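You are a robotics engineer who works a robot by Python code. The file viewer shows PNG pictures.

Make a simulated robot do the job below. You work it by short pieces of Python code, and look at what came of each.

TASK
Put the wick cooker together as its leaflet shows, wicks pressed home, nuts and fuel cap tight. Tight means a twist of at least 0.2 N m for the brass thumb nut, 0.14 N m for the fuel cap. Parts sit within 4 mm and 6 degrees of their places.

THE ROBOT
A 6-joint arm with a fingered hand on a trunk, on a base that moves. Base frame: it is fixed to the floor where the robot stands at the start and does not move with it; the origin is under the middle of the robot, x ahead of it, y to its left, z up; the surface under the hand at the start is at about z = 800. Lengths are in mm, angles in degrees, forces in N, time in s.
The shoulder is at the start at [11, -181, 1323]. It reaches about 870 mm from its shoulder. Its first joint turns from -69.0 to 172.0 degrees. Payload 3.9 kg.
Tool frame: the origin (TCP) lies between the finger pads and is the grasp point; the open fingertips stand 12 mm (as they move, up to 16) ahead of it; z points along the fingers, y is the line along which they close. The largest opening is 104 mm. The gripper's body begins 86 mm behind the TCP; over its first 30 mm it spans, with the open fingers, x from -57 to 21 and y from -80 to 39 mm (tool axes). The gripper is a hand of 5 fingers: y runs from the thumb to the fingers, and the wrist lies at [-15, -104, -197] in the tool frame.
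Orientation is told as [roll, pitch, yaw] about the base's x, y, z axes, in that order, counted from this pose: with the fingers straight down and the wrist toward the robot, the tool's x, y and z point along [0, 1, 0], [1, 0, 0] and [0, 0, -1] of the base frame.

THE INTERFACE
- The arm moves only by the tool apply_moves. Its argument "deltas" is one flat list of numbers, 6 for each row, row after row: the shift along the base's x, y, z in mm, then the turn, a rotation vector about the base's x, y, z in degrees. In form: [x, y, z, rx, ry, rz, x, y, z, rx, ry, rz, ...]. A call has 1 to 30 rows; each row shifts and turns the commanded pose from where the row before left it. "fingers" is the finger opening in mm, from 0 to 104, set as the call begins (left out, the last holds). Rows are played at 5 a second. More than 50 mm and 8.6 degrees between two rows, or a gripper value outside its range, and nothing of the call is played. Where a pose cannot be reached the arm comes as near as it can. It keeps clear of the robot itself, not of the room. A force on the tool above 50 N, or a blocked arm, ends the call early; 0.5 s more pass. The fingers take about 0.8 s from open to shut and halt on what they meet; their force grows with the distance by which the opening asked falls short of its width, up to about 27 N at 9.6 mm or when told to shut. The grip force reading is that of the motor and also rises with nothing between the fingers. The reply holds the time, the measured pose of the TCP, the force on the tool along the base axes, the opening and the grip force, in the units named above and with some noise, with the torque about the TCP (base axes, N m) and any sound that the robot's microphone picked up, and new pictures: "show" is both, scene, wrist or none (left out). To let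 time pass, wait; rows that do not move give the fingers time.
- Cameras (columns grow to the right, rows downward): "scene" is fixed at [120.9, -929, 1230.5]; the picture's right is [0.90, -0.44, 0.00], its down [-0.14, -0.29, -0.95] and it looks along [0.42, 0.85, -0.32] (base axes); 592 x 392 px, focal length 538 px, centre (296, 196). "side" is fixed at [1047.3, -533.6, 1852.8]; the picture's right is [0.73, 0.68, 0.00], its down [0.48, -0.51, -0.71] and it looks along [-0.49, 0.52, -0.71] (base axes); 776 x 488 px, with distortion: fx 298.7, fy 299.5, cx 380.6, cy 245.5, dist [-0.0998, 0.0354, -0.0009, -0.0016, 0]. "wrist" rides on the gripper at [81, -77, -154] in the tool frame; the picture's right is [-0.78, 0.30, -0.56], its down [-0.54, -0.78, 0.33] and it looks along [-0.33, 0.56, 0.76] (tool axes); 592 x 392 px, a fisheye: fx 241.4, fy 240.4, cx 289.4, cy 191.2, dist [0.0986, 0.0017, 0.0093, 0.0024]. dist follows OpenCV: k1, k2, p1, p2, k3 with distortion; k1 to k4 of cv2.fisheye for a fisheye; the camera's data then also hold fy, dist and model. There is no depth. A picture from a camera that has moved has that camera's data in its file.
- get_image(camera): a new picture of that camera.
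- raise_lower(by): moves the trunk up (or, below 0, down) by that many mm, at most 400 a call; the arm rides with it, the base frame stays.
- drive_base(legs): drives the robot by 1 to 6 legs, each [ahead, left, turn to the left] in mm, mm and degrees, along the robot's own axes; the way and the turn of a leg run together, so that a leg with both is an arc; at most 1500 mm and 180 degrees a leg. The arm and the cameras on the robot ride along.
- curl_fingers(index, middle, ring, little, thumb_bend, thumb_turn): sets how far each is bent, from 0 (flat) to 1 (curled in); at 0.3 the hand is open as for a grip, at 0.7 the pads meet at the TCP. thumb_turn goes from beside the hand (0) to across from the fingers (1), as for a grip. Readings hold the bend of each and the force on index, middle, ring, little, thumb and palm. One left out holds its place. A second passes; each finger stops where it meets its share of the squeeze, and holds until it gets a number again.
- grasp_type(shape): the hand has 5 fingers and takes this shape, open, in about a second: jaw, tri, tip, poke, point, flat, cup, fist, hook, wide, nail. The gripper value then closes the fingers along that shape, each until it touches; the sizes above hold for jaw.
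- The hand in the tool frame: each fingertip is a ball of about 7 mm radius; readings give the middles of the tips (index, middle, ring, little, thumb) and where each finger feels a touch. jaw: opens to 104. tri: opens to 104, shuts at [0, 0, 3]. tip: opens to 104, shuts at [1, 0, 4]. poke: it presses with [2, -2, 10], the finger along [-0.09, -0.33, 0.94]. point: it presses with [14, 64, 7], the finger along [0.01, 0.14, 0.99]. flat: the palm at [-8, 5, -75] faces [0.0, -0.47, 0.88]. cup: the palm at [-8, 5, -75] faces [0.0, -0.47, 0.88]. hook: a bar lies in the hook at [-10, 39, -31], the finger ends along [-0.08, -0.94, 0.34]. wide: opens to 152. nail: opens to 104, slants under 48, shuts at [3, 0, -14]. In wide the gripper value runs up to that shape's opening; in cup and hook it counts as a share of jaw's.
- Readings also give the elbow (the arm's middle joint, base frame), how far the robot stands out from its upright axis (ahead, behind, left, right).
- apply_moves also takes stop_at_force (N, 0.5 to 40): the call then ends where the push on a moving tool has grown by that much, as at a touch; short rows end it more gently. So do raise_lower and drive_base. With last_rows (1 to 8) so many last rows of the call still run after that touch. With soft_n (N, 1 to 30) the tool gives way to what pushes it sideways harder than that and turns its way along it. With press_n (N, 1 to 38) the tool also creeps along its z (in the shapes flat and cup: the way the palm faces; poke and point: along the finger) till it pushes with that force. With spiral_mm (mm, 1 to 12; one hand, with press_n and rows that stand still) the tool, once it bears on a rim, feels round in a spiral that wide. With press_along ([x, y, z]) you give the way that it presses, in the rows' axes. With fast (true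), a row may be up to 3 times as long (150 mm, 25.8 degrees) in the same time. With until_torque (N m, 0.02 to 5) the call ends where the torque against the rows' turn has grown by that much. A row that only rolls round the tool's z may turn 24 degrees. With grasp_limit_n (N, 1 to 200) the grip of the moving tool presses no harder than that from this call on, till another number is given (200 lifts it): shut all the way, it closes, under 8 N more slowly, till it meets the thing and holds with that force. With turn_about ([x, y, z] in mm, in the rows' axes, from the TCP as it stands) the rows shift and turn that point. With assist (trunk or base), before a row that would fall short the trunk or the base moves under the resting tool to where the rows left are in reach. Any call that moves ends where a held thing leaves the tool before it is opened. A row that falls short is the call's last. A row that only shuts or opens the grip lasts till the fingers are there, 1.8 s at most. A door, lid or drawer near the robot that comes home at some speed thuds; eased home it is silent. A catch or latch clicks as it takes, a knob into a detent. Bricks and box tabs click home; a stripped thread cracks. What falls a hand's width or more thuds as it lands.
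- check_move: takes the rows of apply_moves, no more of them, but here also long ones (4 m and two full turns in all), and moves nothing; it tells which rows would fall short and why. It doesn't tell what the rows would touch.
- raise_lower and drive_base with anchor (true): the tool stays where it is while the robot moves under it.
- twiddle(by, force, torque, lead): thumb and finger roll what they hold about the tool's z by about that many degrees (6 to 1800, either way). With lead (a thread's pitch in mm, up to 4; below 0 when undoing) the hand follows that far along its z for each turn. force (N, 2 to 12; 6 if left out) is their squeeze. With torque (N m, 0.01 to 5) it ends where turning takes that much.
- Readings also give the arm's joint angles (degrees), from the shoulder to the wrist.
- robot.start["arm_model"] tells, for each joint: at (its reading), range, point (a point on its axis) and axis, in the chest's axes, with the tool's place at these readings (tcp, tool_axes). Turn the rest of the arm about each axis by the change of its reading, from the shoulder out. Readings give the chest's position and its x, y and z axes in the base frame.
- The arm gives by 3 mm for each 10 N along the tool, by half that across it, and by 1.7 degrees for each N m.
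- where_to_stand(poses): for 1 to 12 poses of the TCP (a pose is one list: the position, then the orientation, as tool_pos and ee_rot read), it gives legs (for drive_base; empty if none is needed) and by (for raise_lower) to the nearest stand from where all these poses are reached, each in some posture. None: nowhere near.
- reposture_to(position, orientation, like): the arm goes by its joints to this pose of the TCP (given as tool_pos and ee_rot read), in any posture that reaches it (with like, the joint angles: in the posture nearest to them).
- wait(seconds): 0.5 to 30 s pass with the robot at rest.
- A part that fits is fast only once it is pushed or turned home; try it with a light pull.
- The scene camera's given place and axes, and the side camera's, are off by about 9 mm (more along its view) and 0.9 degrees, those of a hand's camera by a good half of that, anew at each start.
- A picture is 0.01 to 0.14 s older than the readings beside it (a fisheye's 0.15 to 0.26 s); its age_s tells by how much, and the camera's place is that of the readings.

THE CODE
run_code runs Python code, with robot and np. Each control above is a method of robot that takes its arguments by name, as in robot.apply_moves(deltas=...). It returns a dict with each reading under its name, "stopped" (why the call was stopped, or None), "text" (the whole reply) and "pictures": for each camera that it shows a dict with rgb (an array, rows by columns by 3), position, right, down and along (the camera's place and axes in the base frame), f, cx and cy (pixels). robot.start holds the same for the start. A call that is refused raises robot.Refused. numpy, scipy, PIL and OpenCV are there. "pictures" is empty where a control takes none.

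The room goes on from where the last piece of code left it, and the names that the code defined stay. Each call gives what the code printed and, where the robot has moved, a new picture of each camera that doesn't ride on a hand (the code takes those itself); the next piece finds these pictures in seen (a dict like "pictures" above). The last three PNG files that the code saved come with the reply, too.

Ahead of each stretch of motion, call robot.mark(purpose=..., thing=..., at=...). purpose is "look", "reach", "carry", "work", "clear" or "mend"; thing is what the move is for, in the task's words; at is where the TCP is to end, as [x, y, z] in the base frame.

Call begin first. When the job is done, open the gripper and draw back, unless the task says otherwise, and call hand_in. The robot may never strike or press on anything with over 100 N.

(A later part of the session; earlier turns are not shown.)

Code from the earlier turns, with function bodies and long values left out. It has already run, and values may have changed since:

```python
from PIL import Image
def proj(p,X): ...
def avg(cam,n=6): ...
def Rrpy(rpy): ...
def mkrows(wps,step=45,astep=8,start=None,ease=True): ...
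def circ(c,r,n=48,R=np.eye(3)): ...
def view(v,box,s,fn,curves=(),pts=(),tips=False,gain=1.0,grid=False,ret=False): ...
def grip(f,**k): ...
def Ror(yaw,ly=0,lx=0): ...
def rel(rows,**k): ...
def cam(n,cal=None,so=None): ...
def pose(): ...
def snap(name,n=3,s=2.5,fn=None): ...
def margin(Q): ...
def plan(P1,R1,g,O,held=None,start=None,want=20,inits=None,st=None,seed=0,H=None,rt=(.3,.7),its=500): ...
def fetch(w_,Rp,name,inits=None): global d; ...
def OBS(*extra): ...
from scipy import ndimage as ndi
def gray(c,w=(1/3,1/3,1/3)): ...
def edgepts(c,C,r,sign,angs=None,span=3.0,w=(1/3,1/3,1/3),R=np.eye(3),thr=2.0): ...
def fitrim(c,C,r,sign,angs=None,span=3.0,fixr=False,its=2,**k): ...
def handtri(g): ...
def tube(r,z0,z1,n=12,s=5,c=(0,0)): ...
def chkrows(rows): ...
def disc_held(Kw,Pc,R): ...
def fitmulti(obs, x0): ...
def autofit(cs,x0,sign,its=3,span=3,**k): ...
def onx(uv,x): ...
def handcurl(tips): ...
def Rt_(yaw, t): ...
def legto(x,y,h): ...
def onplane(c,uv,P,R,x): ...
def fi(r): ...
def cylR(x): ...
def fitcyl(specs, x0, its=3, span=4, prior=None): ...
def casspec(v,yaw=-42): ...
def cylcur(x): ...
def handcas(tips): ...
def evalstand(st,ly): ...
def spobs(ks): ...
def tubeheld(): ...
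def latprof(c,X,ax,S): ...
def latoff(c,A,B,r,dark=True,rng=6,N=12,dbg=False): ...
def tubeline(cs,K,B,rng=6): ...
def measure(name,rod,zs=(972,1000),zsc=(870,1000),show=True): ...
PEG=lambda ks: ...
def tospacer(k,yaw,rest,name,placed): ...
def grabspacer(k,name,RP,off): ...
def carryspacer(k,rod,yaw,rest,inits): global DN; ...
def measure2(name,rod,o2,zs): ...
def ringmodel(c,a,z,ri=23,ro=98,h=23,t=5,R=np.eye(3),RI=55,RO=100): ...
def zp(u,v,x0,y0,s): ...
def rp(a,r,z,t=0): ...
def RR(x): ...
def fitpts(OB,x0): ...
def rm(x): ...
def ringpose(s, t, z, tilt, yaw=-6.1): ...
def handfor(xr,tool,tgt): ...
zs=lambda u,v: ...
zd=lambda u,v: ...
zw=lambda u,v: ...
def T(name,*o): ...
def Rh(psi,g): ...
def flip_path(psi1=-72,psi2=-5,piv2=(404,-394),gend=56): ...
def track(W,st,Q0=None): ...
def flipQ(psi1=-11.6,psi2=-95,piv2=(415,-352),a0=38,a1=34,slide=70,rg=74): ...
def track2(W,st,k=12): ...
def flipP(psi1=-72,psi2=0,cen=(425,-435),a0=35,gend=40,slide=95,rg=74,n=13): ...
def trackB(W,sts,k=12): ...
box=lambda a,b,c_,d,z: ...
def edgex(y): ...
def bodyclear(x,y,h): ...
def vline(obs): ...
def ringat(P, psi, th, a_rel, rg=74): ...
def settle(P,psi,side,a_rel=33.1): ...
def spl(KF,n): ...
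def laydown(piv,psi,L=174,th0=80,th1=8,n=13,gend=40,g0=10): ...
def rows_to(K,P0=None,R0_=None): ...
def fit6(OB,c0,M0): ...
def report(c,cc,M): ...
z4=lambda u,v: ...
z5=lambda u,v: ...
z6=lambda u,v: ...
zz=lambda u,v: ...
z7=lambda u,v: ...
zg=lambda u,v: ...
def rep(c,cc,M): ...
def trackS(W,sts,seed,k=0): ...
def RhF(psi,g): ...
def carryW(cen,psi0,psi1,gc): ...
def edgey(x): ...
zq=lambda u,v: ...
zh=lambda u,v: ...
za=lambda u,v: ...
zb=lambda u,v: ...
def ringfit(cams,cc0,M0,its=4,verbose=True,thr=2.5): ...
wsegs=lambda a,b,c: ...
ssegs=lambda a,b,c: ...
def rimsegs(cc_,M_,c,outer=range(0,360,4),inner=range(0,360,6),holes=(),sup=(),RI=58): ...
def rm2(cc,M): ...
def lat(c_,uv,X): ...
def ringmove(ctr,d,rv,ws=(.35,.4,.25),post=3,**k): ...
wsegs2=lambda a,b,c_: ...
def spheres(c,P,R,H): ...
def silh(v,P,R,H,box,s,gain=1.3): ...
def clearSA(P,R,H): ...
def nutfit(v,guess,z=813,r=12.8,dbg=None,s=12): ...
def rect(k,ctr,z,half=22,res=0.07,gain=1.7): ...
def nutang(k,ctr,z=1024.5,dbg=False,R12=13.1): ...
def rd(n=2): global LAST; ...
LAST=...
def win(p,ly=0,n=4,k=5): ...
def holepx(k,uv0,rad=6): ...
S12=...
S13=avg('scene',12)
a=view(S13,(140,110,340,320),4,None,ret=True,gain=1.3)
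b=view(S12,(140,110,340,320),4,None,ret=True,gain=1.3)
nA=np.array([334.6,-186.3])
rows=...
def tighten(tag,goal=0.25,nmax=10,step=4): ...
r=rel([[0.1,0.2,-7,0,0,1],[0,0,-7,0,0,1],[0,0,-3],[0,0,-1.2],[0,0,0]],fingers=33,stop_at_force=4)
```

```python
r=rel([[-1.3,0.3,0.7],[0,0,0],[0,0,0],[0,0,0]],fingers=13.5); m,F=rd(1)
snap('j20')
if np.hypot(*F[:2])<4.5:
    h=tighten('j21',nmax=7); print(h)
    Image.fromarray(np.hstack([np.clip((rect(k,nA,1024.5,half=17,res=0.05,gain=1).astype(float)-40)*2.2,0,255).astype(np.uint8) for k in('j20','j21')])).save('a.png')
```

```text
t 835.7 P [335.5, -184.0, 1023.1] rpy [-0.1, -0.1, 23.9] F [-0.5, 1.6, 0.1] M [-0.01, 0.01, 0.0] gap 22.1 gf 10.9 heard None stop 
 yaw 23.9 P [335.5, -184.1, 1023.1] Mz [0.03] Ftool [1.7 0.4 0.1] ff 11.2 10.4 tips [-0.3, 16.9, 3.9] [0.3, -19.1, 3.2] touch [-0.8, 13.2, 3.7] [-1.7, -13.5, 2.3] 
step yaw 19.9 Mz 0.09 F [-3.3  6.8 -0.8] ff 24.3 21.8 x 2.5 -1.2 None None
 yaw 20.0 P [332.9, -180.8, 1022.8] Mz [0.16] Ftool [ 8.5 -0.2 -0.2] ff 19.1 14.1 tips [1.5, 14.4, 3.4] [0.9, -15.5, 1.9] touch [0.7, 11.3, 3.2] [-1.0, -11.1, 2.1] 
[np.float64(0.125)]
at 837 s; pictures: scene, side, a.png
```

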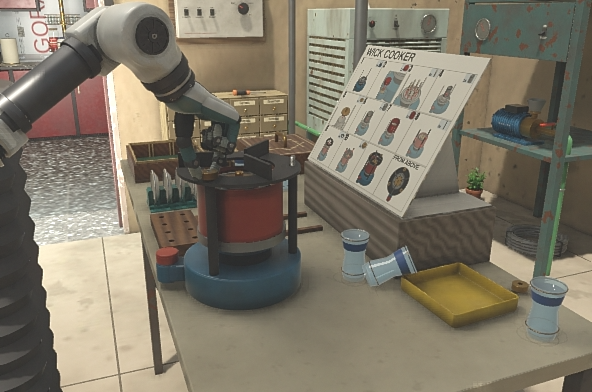

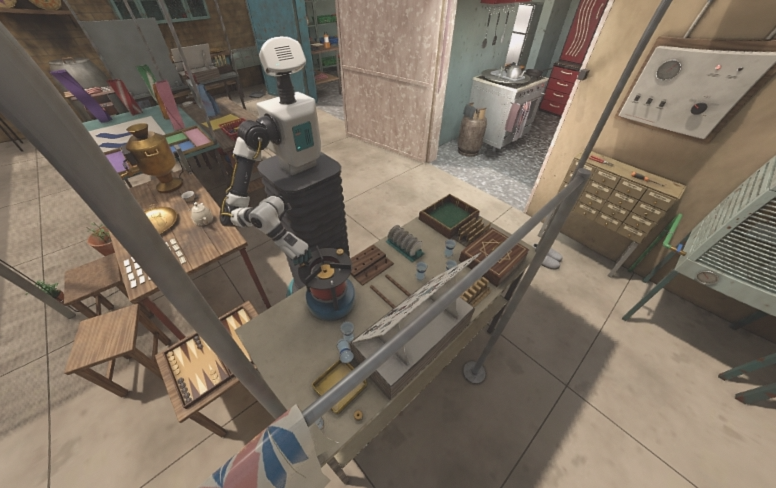

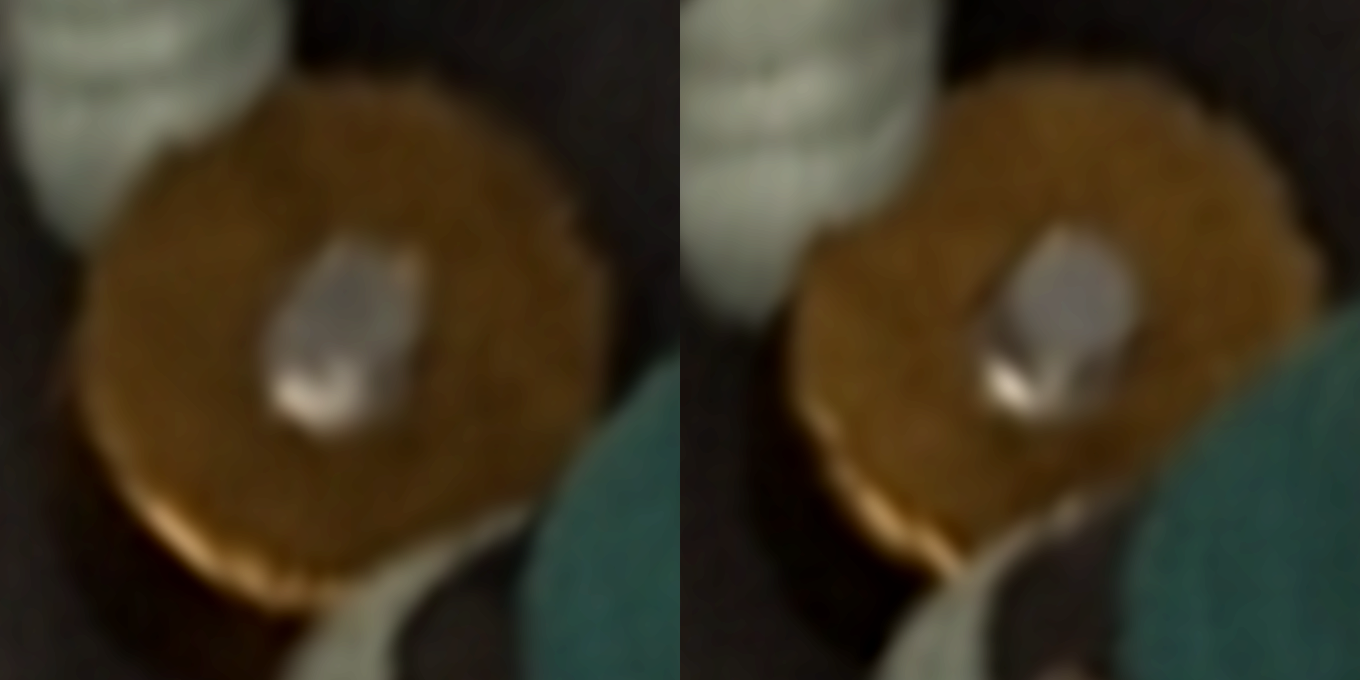

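```python
r=grip(33); fi(r)
snap('j22',n=5)
def nutctr(k,ctr,z=1024.5):
    c=cam(k); img=c['rgb'].astype(float); ctr=np.array(ctr[:2],float)
    for it in range(3):
        g=np.arange(-8,8,0.1); XX,YY=np.meshgrid(g,g); X=np.c_[ctr[0]+XX.ravel(),ctr[1]+YY.ravel(),np.full(XX.size,z+1.2)]; uv=proj(c,X)
        R_=ndi.map_coordinates(img[...,0],[uv[:,1],uv[:,0]],order=1); B_=ndi.map_coordinates(img[...,2],[uv[:,1],uv[:,0]],order=1)
        s=(R_-B_)/(R_+B_); m=np.hypot(XX,YY).ravel()<7.5; hi=np.percentile(s[m],85); lo=np.percentile(s[m],5); w_=(s<(hi+lo)/2)*m
        ctr=ctr+[(w_*XX.ravel()).sum()/w_.sum(),(w_*YY.ravel()).sum()/w_.sum()]
    P,R=c['tool']; t=R.T@(np.r_[ctr,z]-P); print(k,'ctr',ctr.round(1),'in tool',t.round(1),'TCP',P.round(1)); return ctr,t
for k in ('i12','i13','i14'): nutctr(k,(393,-63))
for k in ('i18','i20','j0','j1','j2','j3','j4','j5','j6','j7'): nutctr(k,(391,-49.4))
for k in ('j18','j19','j20','j21','j22'): nutctr(k,nA)
view('j22',(235,190,335,280),10,'a.png',gain=1.5,tips=True); nutang('j22',nA)
```

```text
t 839.9 P [332.9, -180.6, 1023.5] rpy [0.5, -0.3, 20.3] F [-0.2, 0.0, -0.9] M [-0.03, 0.01, -0.01] gap 33.6 gf 0.0 heard None stop 
  tips [[0.3, 23.9, 4.1], [-7.9, -4.0, -48.2], [-25.2, -6.2, -57.1], [-36.2, -8.2, -64.5], [0.4, -24.4, 3.5]] 
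  f [0.0, 0.1, 0.0, 0.1, 0.1, 0.0] touch None bend [0.57, 0.94, 0.96, 0.98, 0.58, 1.0] meanF [-0.47, 0.61, 0.05]
i12 ctr [391.5 -63.3] in tool [ 3.6 -1.8 -3.4] TCP [ 395.4  -63.9 1021.1]
i13 ctr [392.7 -62.8] in tool [ 2.2 -1.4  0.1] TCP [ 395.2  -63.  1024.6]
i14 ctr [390.6 -62.4] in tool [ 5.5 -2.4 -0.7] TCP [ 395.2  -66.3 1023.8]
i18 ctr [389.8 -48.3] in tool [ 0.4 -2.2 -1.6] TCP [ 392.   -48.1 1022.9]
i20 ctr [390.3 -48.8] in tool [-0.1 -0.7 -1.2] TCP [ 391.   -48.6 1023.3]
j0 ctr [390.9 -48.4] in tool [-1.  -1.3 -1.1] TCP [ 392.1  -47.2 1023.5]
j1 ctr [390.6 -48.8] in tool [-0.7 -1.3 -1. ] TCP [ 391.9  -48.  1023.5]
j2 ctr [391.2 -48.6] in tool [-1.  -1.2 -0.8] TCP [ 392.4  -47.6 1023.7]
j3 ctr [390.  -48.2] in tool [-0.6 -1.7 -1. ] TCP [ 391.8  -47.8 1023.5]
j4 ctr [390.9 -49.1] in tool [-1.3 -0.9 -0.1] TCP [ 392.   -47.9 1024.4]
j5 ctr [391.2 -48.3] in tool [-0.9 -1.2 -0.9] TCP [ 392.6  -47.8 1023.6]
j6 ctr [390.1 -48.1] in tool [-0.8 -1.8 -1.2] TCP [ 392.   -47.9 1023.4]
j7 ctr [386.1 -48.2] in tool [-5.1 -6.8 -1.4] TCP [ 394.4  -46.2 1023.2]
j18 ctr [ 333.8 -186.2] in tool [ 0.4 -1.3 16.7] TCP [ 335.1 -185.9 1041.2]
j19 ctr [ 332.5 -186.4] in tool [ 1.1 -2.9 -2.7] TCP [ 335.7 -186.3 1021.8]
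j20 ctr [ 333.8 -186.1] in tool [-1.3 -2.  -1.8] TCP [ 335.1 -184.1 1022.8]
j21 ctr [ 334.3 -187.8] in tool [-6.  -1.3 -1.4] TCP [ 333.5 -181.7 1023.2]
j22 ctr [ 334.2 -186.7] in tool [-6.7 -1.3 -2. ] TCP [ 333.1 -180.  1022.6]
j22 vertex az 9.0 ctr [ 334.9 -186.9] apothem 13.17 n 98 cost 0.82 worst 1.52
at 840 s; pictures: scene, side, a.png
```

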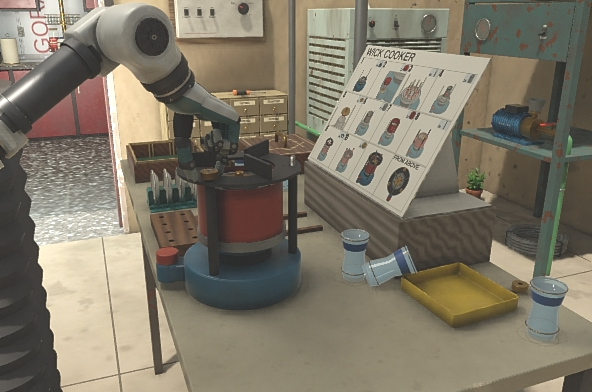

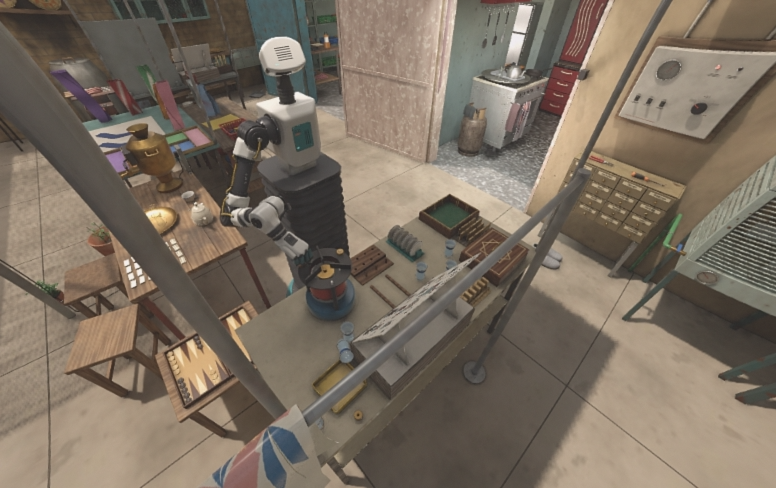

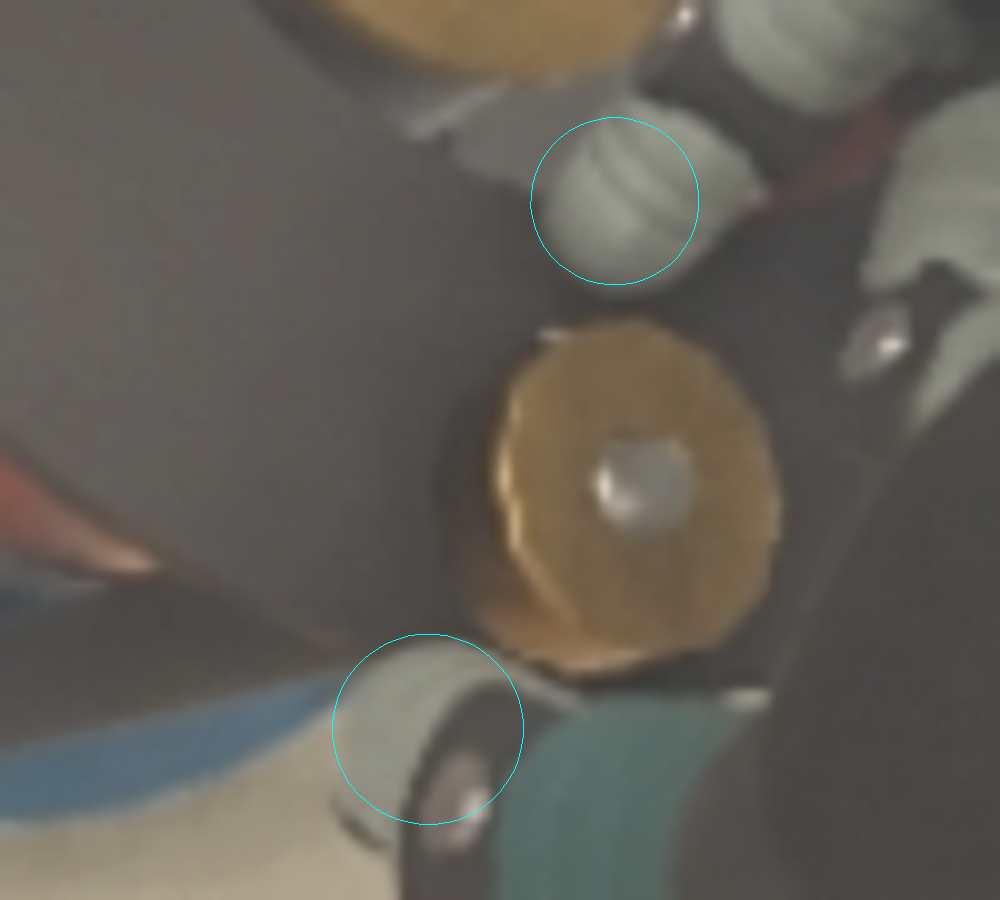

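```python
print(robot.check_move(deltas=[0]*6)['text'][:400])
r=rel([[1.0,-2.7,0,0,0,2],[1.0,-2.7,0,0,0,1],[0,0,0]]); 
snap('j23',n=4); ctr,t=nutctr('j23',nA); print(pose()[0])
```

```text
every row is in reach
fingertips at the last pose, as now bent (base frame): [[357.0, -177.0, 1019.0], [333.0, -194.0, 1071.0], [337.0, -210.0, 1080.0], [339.0, -222.0, 1087.0], [311.0, -193.0, 1020.0]]
t 840.9 P [336.1, -189.0, 1023.6] rpy [0.1, -0.1, 22.8] F [0.1, 0.6, 0.4] M [0.03, 0.0, 0.0] gap 33.6 gf 0.0 heard None stop 
j23 ctr [ 333.9 -186.3] in tool [ 3.5 -0.8 -0.7] TCP [ 335.9 -189.2 1023.8]
[ 336.1 -189.  1023.6]
at 841 s; pictures: scene, side
```

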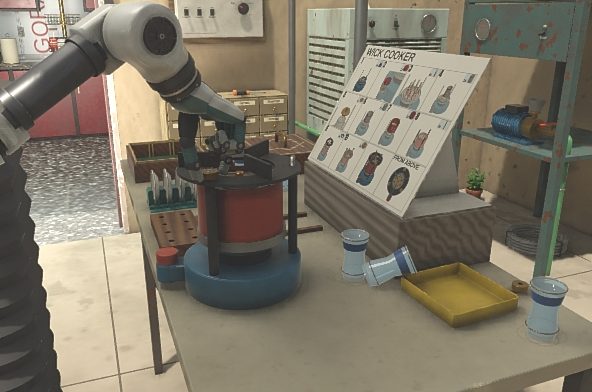

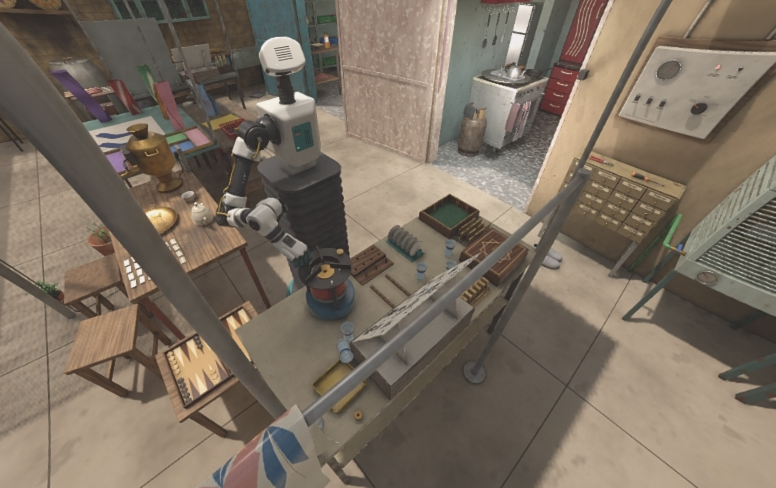

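```python
import re
def cmdpos():
    t=robot.check_move(deltas=[0]*6)['text']; a=np.array(eval(re.search(r'\[\[.*?\]\]',t).group(0))); R=pose()[1]
    return (a-np.array(LAST['fingertips'])@R.T).mean(0)
c_=cmdpos(); print('cmd',c_.round(1))
d=np.array([334.9,-185.6,1023.2])-c_; print(d)
r=rel([d,[0,0,0]]); print('cmd',cmdpos().round(1))
snap('j24',n=4); ctr,t=nutctr('j24',nA)
if abs(t[0]+0.3)<1.3:
    r=rel([[0,0,0]]*4,fingers=0,grasp_limit_n=14); m,F=rd(1); print(LAST['gripper_force'])
    snap('j25'); nutctr('j25',nA); nutang('j25',nA)
```

```text
cmd [ 336.  -190.4 1023.2]
[-1.1  4.8  0. ]
t 841.4 P [334.8, -185.2, 1023.4] rpy [0.1, -0.1, 22.8] F [-0.7, -0.2, -0.4] M [0.01, 0.03, 0.02] gap 33.6 gf 0.2 heard None stop 
cmd [ 335.  -185.4 1023.2]
j24 ctr [ 333.5 -185.2] in tool [ 0.5 -2.1 -0.8] TCP [ 335.6 -184.8 1023.7]
t 843.3 P [334.4, -185.2, 1023.4] rpy [0.1, -0.1, 22.8] F [-0.7, 1.2, -0.4] M [-0.02, 0.0, -0.01] gap 19.5 gf 6.6 heard None stop 
 yaw 22.8 P [334.4, -185.2, 1023.3] Mz [0.01] Ftool [ 1.4 -0.8 -0.1] ff 6.2 6.9 tips [-0.4, 17.9, 4.6] [0.3, -19.4, 2.5] touch [-0.2, 12.8, 4.4] [-2.0, -14.2, 3.2] 
6.2
j25 ctr [ 333.9 -186.5] in tool [-1.  -1.9 -0.9] TCP [ 335.2 -184.8 1023.6]
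j25 vertex az 15.0 ctr [ 334.8 -187. ] apothem 12.98 n 98 cost 1.07 worst 1.38
at 844 s; pictures: scene, side
```

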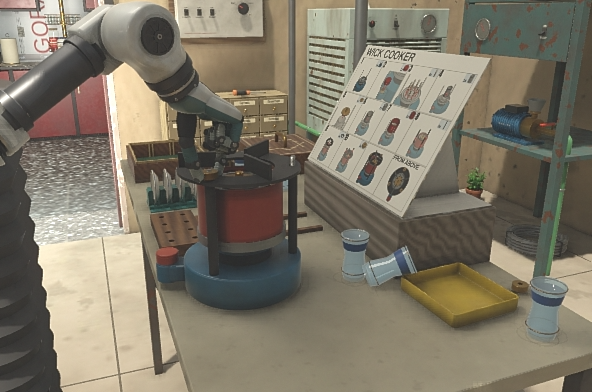

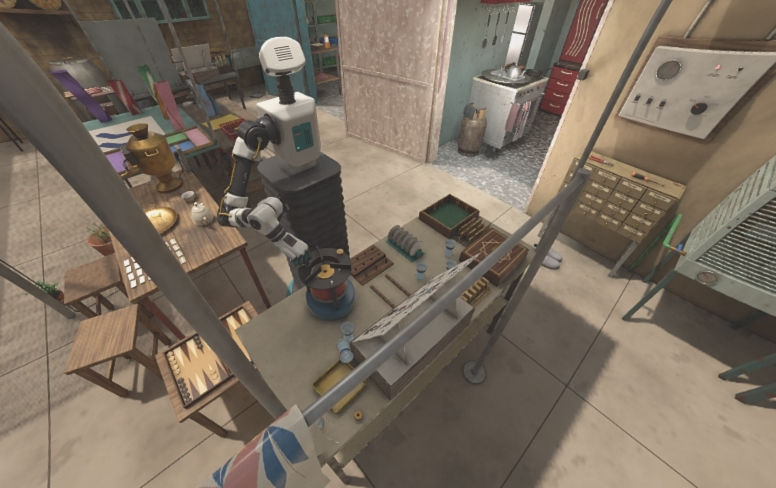

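```python
def tighten(tag,goal=0.25,nmax=10,step=4):
    P0=np.array(LAST['tool_pos']); hist=[]
    for i in range(nmax):
        q=robot.apply_moves(deltas=[0,0,0,0,0,-step]); globals()['LAST']=q; m=q['moment'][2]; R=Rrpy(q['ee_rot']); F=R.T@np.array(q['wrist_force']); dr=R.T@(np.array(q['tool_pos'])-P0)
        print('step yaw',q['ee_rot'][2],'Mz',m,'Ft',F.round(1),'drift',dr.round(1),'ff',q['finger forces'][0],q['finger forces'][4],'x',q['fingertips'][0][0],q['fingertips'][4][0],q['stopped'],q.get('heard'))
        if q['stopped'] or q.get('heard'): break
        if m>goal-0.04:
            m2,F=rd(1); m=(m+m2)/2
        hist.append(round(m,3))
        if m>=goal or np.hypot(*F[:2])>5 or abs(dr[0])>2.5 or abs(LAST['fingertips'][4][0])>3.5 or abs(LAST['fingertips'][0][0])>3.5: break
    snap(tag); return hist
h=tighten('j26',nmax=8); print(h); nutctr('j26',nA); nutang('j26',nA)
Image.fromarray(np.hstack([np.clip((rect(k,nA,1024.5,half=17,res=0.05,gain=1).astype(float)-40)*2.2,0,255).astype(np.uint8) for k in('j25','j26')])).save('a.png')
```

```text
step yaw 18.6 Mz 0.01 Ft [ 1.3 -0.3  0.7] drift [-0.3 -0.  -0.1] ff 5.8 6.8 x -0.4 0.3 None None
step yaw 14.7 Mz 0.01 Ft [2.1 1.  0.6] drift [ 0.   0.3 -0.1] ff 8.6 8.0 x 0.8 -0.9 None None
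step yaw 11.0 Mz 0.02 Ft [-0.6  0.3 -0.4] drift [0.3 0.2 0.1] ff 6.4 5.6 x 0.8 -2.8 None None
step yaw 6.8 Mz 0.09 Ft [-0.9 -0.7 -0.7] drift [ 0.4  0.  -0.7] ff 6.7 6.6 x 0.8 -1.7 None None
step yaw 3.0 Mz 0.05 Ft [-1.8 -0.2 -0.5] drift [ 0.8  0.2 -0.6] ff 12.8 13.1 x 0.4 -1.8 None None
step yaw -1.0 Mz 0.11 Ft [-0.3 -0.7 -0.6] drift [ 0.7  0.4 -0.3] ff 13.2 14.7 x 0.4 -2.9 None None
step yaw -4.6 Mz 0.22 Ft [ 0.9 -0.6 -1.1] drift [ 0.5  0.2 -0.2] ff 14.7 14.4 x 0.4 -2.8 None None
 yaw -4.6 P [334.5, -184.9, 1023.4] Mz [0.17] Ftool [ 0.3  0.6 -0.3] ff 15.0 14.1 tips [0.4, 16.0, 3.9] [-2.8, -18.2, 3.2] touch [-0.3, 12.2, 4.2] [-1.0, -13.3, 3.4] 
step yaw -8.8 Mz 0.25 Ft [-1.1  1.3 -0.9] drift [-1.4  0.2 -0.3] ff 14.7 14.5 x 1.0 -0.3 None None
 yaw -8.8 P [334.3, -186.5, 1023.5] Mz [0.23] Ftool [-0.8  1.1 -0.8] ff 14.8 14.4 tips [1.0, 16.3, 4.0] [-0.3, -17.9, 2.9] touch [1.0, 12.9, 3.5] [0.9, -13.0, 2.8] 
[0.01, 0.01, 0.02, 0.09, 0.05, 0.11, np.float64(0.195), np.float64(0.24)]
j26 ctr [ 333.3 -185.8] in tool [ 0.  -1.2 -1. ] TCP [ 334.4 -186.  1023.5]
j26 vertex az 14.0 ctr [ 333.3 -186.2] apothem 13.22 n 84 cost 1.55 worst 1.81
at 851 s; pictures: scene, side, a.png
```

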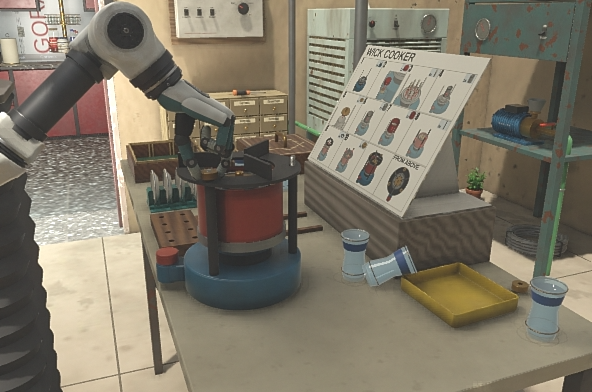

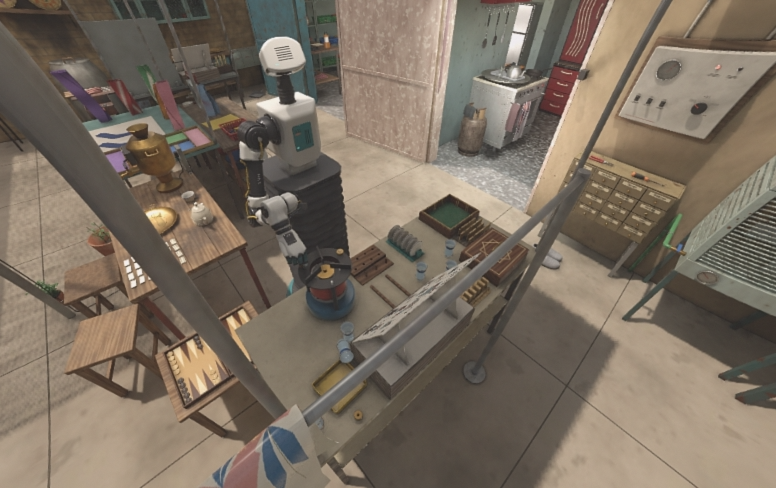

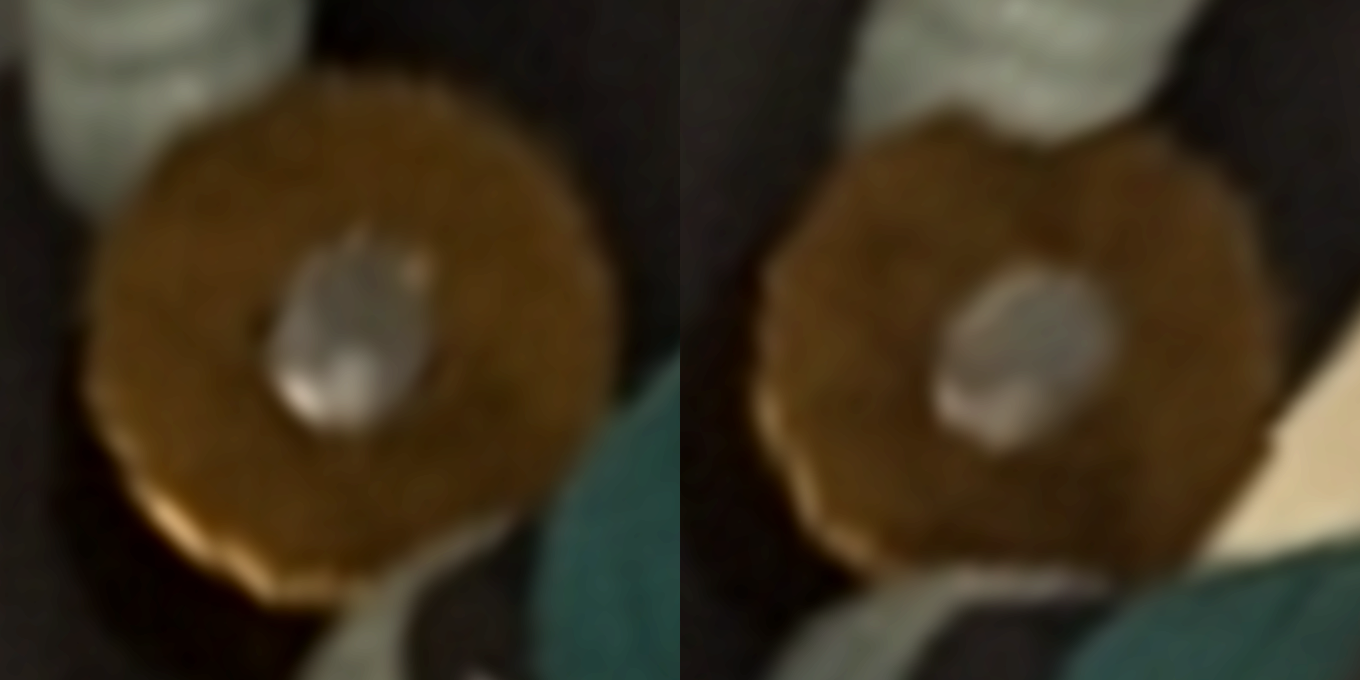

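```python
h=tighten('j27',nmax=2,step=3,goal=0.255); print(h)
robot.mark(purpose='clear',thing='brass thumb nut',at=[335,-186,1070])
r=grip(40); fi(r)
snap('j28',n=6); nutang('j28',nA); nutang('j27',nA)
Image.fromarray(np.hstack([np.clip((rect(k,nA,1024.5,half=17,res=0.05,gain=1).astype(float)-40)*2.2,0,255).astype(np.uint8) for k in('j27','j28')])).save('a.png')
```

```text
step yaw -11.7 Mz 0.23 Ft [-2.2  1.  -0.3] drift [ 2.7 -1.4 -0.6] ff 14.7 14.7 x 1.0 -0.3 None None
 yaw -11.7 P [333.5, -183.8, 1024.2] Mz [0.24] Ftool [-1.6  0.4 -0.1] ff 14.3 14.5 tips [1.0, 16.3, 3.9] [-0.3, -17.9, 2.9] touch [0.0, 12.2, 3.9] [1.1, -13.2, 3.1] 
[np.float64(0.235)]
t 853.1 P [333.7, -184.9, 1024.4] rpy [-0.3, -0.2, -12.1] F [-1.0, 0.3, -1.3] M [0.0, -0.02, 0.01] gap 39.0 gf 0.1 heard None stop 
  tips [[0.5, 26.6, 3.5], [-8.6, -4.2, -47.6], [-25.5, -7.5, -56.5], [-37.5, -6.4, -63.1], [-0.7, -27.7, 2.8]] 
  f [0.0, 0.0, 0.0, 0.1, 0.0, 0.0] touch None bend [0.54, 0.93, 0.95, 0.97, 0.55, 1.0] meanF [0.0, 0.12, -0.16]
j28 vertex az 13.0 ctr [ 333.5 -186.5] apothem 12.94 n 69 cost 0.59 worst 0.73
j27 vertex az 29.0 ctr [ 333.  -185.5] apothem 13.32 n 77 cost 1.54 worst 1.67
at 853 s; pictures: scene, side, a.png
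```

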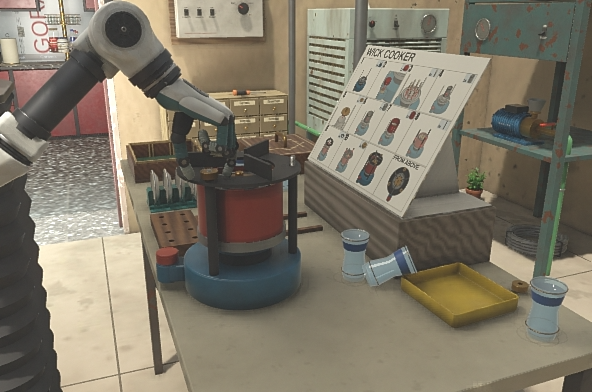

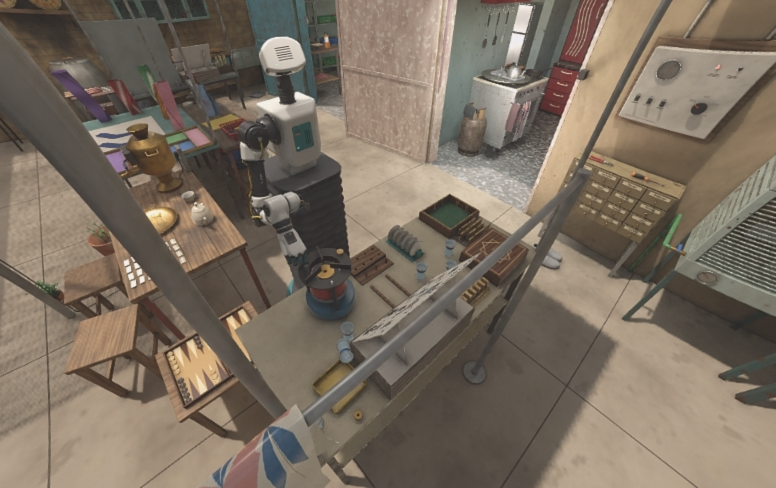

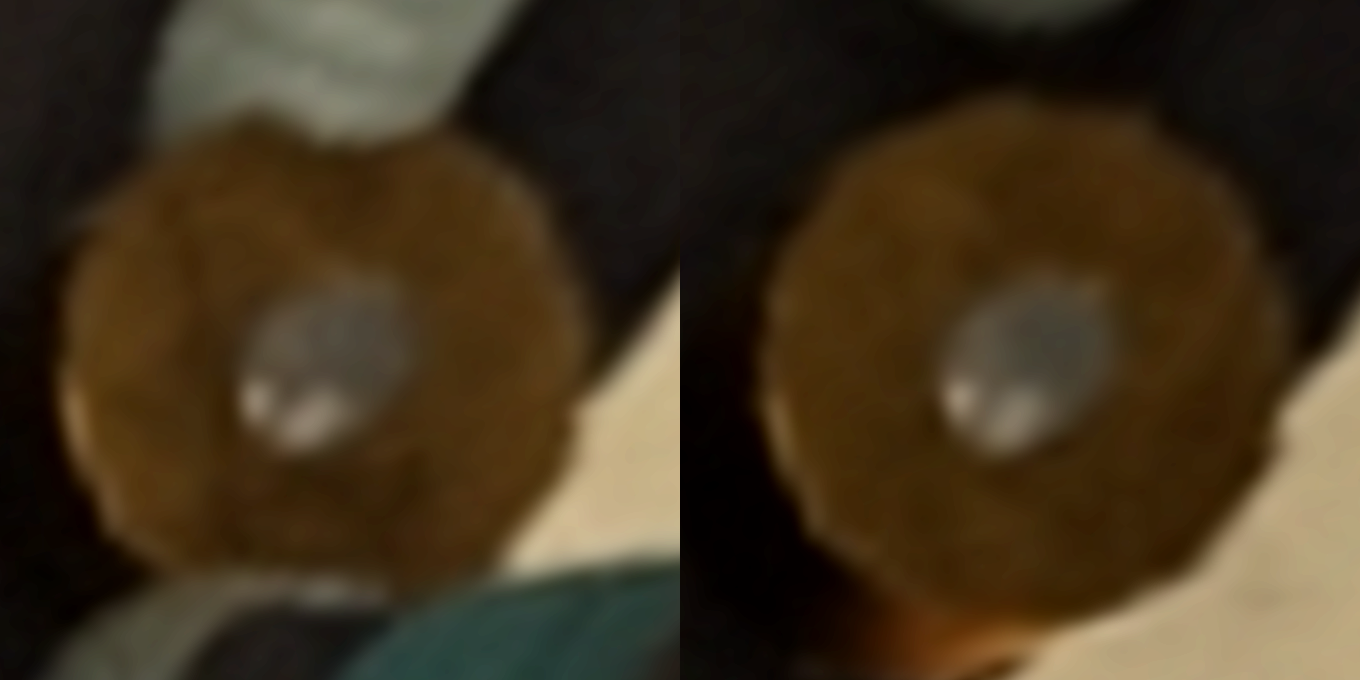

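```python
def frame(a):
    a=np.array(a,float)/np.linalg.norm(a); n=np.cross([0,0,1.],a) if abs(a[2])<0.99 else np.array([1.,0,0]); n/=np.linalg.norm(n); return np.c_[n,np.cross(a,n),a]
PROF=[(0,18),(10,21.5),(24,19.5),(38,18.5),(56,22),(68,25),(79,26.5)]
def gcurves(foot,ax): 
    F_=frame(ax); return [circ(np.array(foot)+F_[:,2]*h,r_,R=F_) for h,r_ in PROF]
gf=np.array([586,-240,821.]); gm=np.array([652,-276,851.]); ga=(gm-gf)/np.linalg.norm(gm-gf)
S14=avg('scene',16)
cv_=gcurves(gf,ga)+gcurves([585,-203,801.5],[0,0,1])
a=view('j10',(240,35,375,165),6,None,ret=True,gain=1.4,curves=cv_); b=view('j10',(240,35,375,165),6,None,ret=True,gain=1.4)
Image.fromarray(np.hstack([np.array(a),np.array(b)])).save('a.png')
a=view(S14,(330,218,430,300),8,None,ret=True,gain=1.2,curves=cv_); b=view(S14,(330,218,430,300),8,None,ret=True,gain=1.2)
Image.fromarray(np.hstack([np.array(a),np.array(b)])).save('b.png')
a=view('i0',(160,80,240,175),9,None,ret=True,gain=1.2,curves=cv_); b=view('i0',(160,80,240,175),9,None,ret=True,gain=1.2)
Image.fromarray(np.hstack([np.array(a),np.array(b)])).save('c.png')
```

```text
at 853 s; pictures: a.png, b.png, c.png
```

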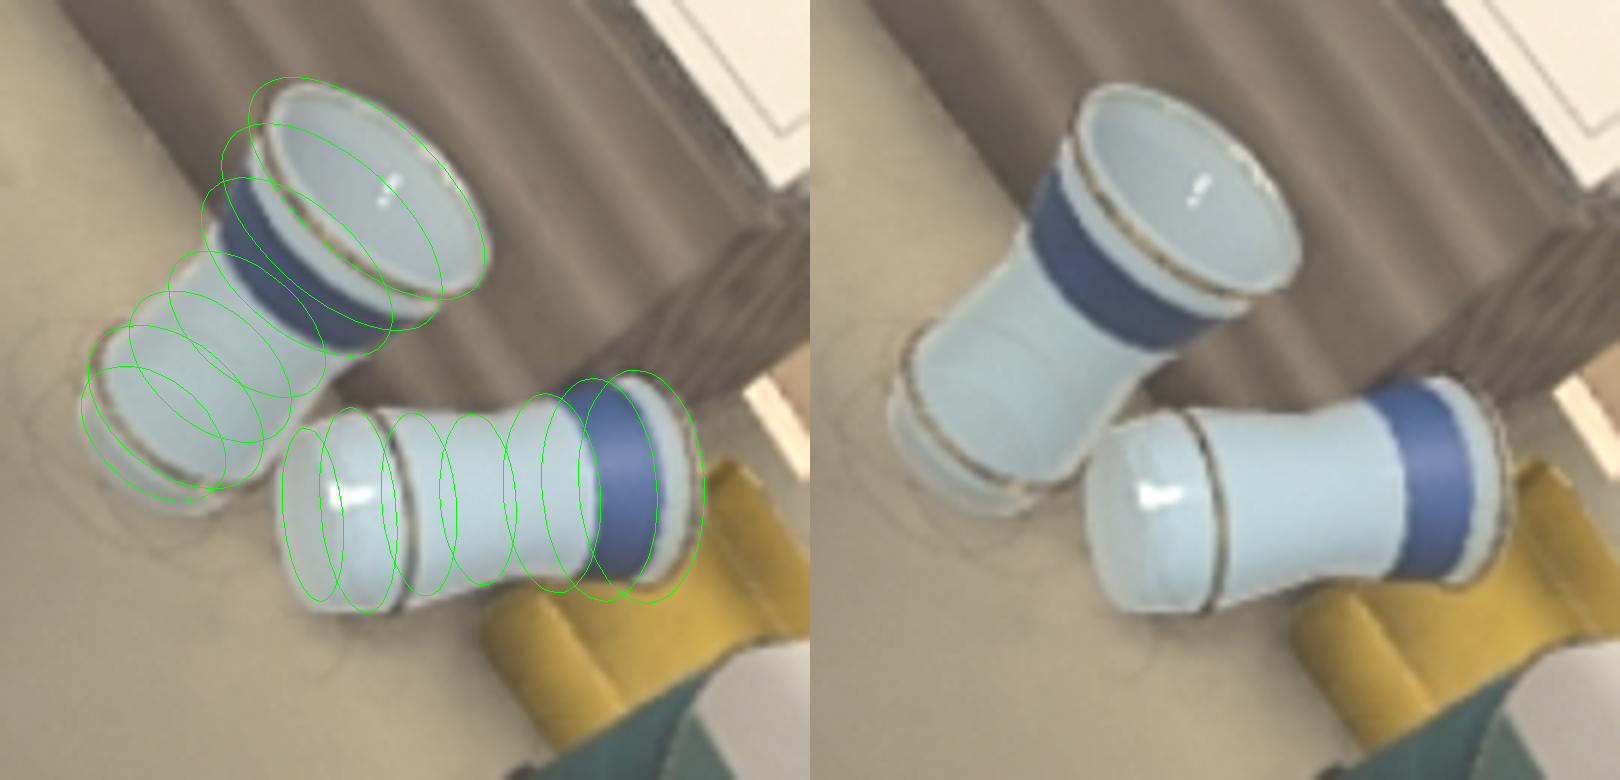

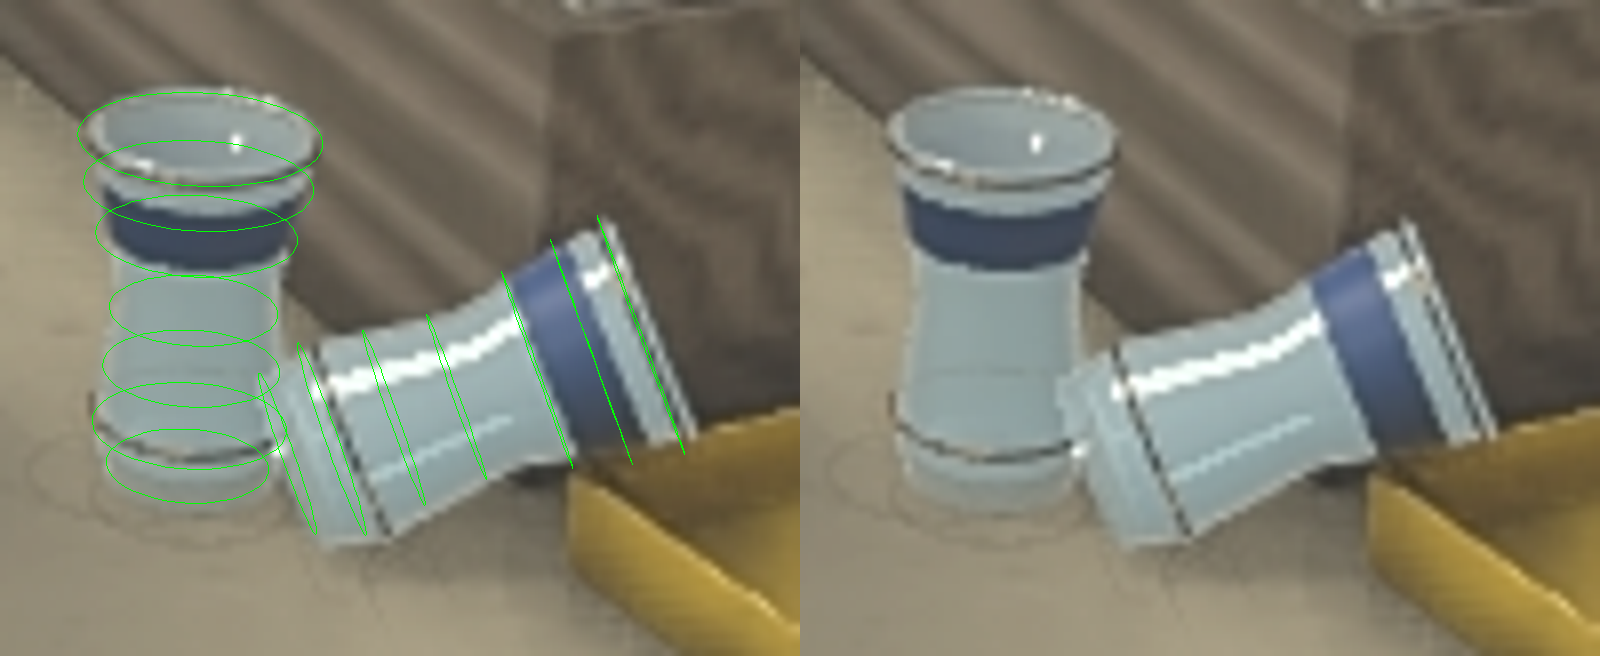

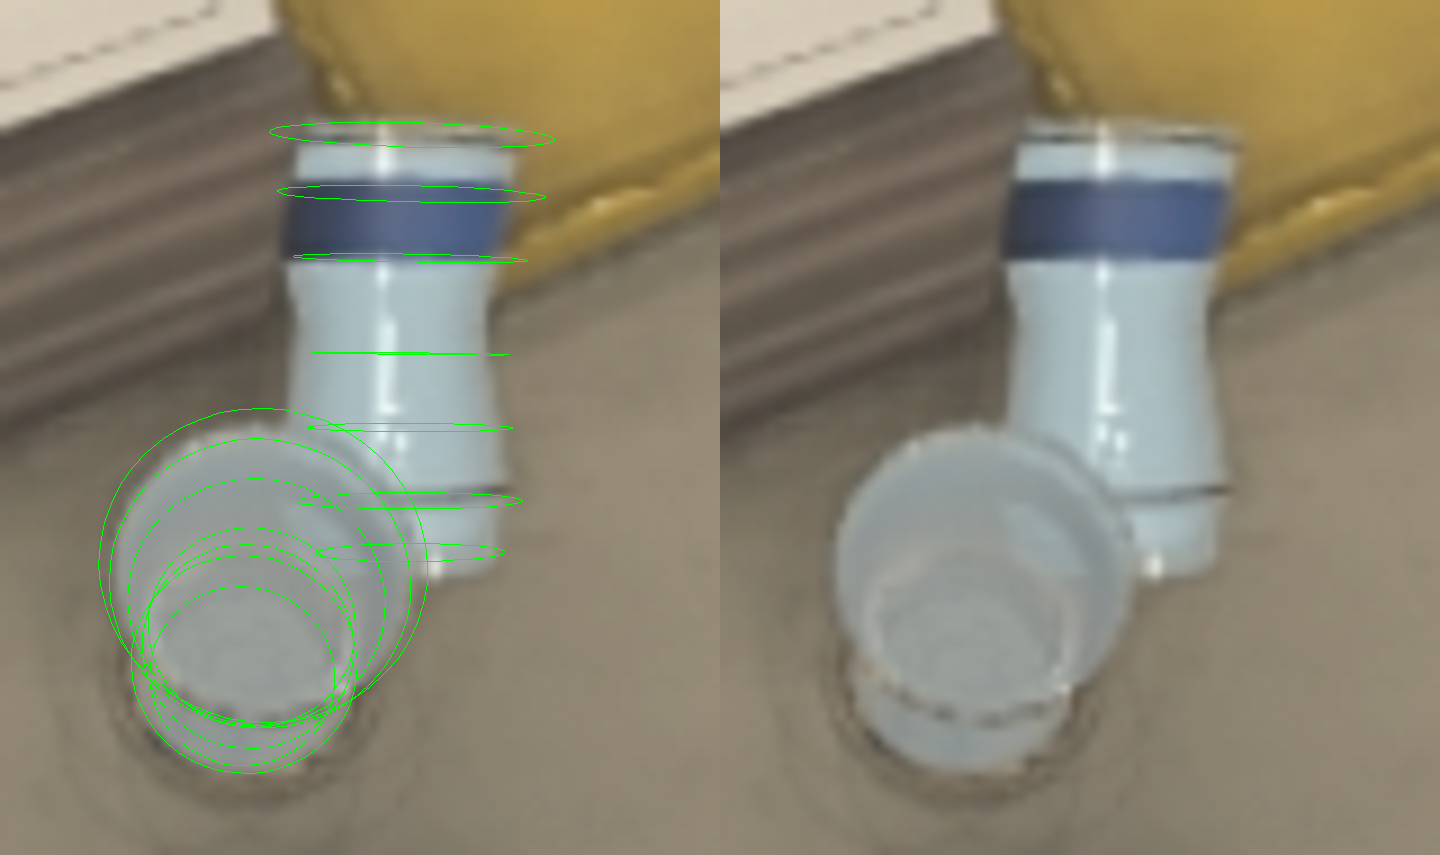

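```python
PROF=[(0,19.5),(13,21.5),(30,19.5),(44,18),(56,19.5),(68,22.5),(80,25)]
gf=np.array([584.5,-240,819.5]); gm=np.array([653,-275.5,851.]); ga=(gm-gf)/np.linalg.norm(gm-gf); print(np.linalg.norm(gm-gf),np.degrees(np.arcsin(ga[2])),np.degrees(np.arctan2(ga[1],ga[0])))
sp=robot.start['pictures']; print(sp.keys())
cv_=gcurves([547,-301,801.5],[0,0,1])[::3]+gcurves([585,-203,801.5],[0,0,1])[::3]
a=view(sp['scene'],(320,210,440,330),6,None,ret=True,gain=1.2,curves=cv_); b=view(sp['side'],(300,300,390,390),8,None,ret=True,gain=1.2,curves=cv_)
Image.fromarray(np.hstack([np.array(a),np.array(b)])).save('a.png')
```

```text
83.33516664650044 22.20933831907212 -27.395366663336002
dict_keys(['scene', 'wrist', 'side'])
at 853 s; pictures: a.png
```

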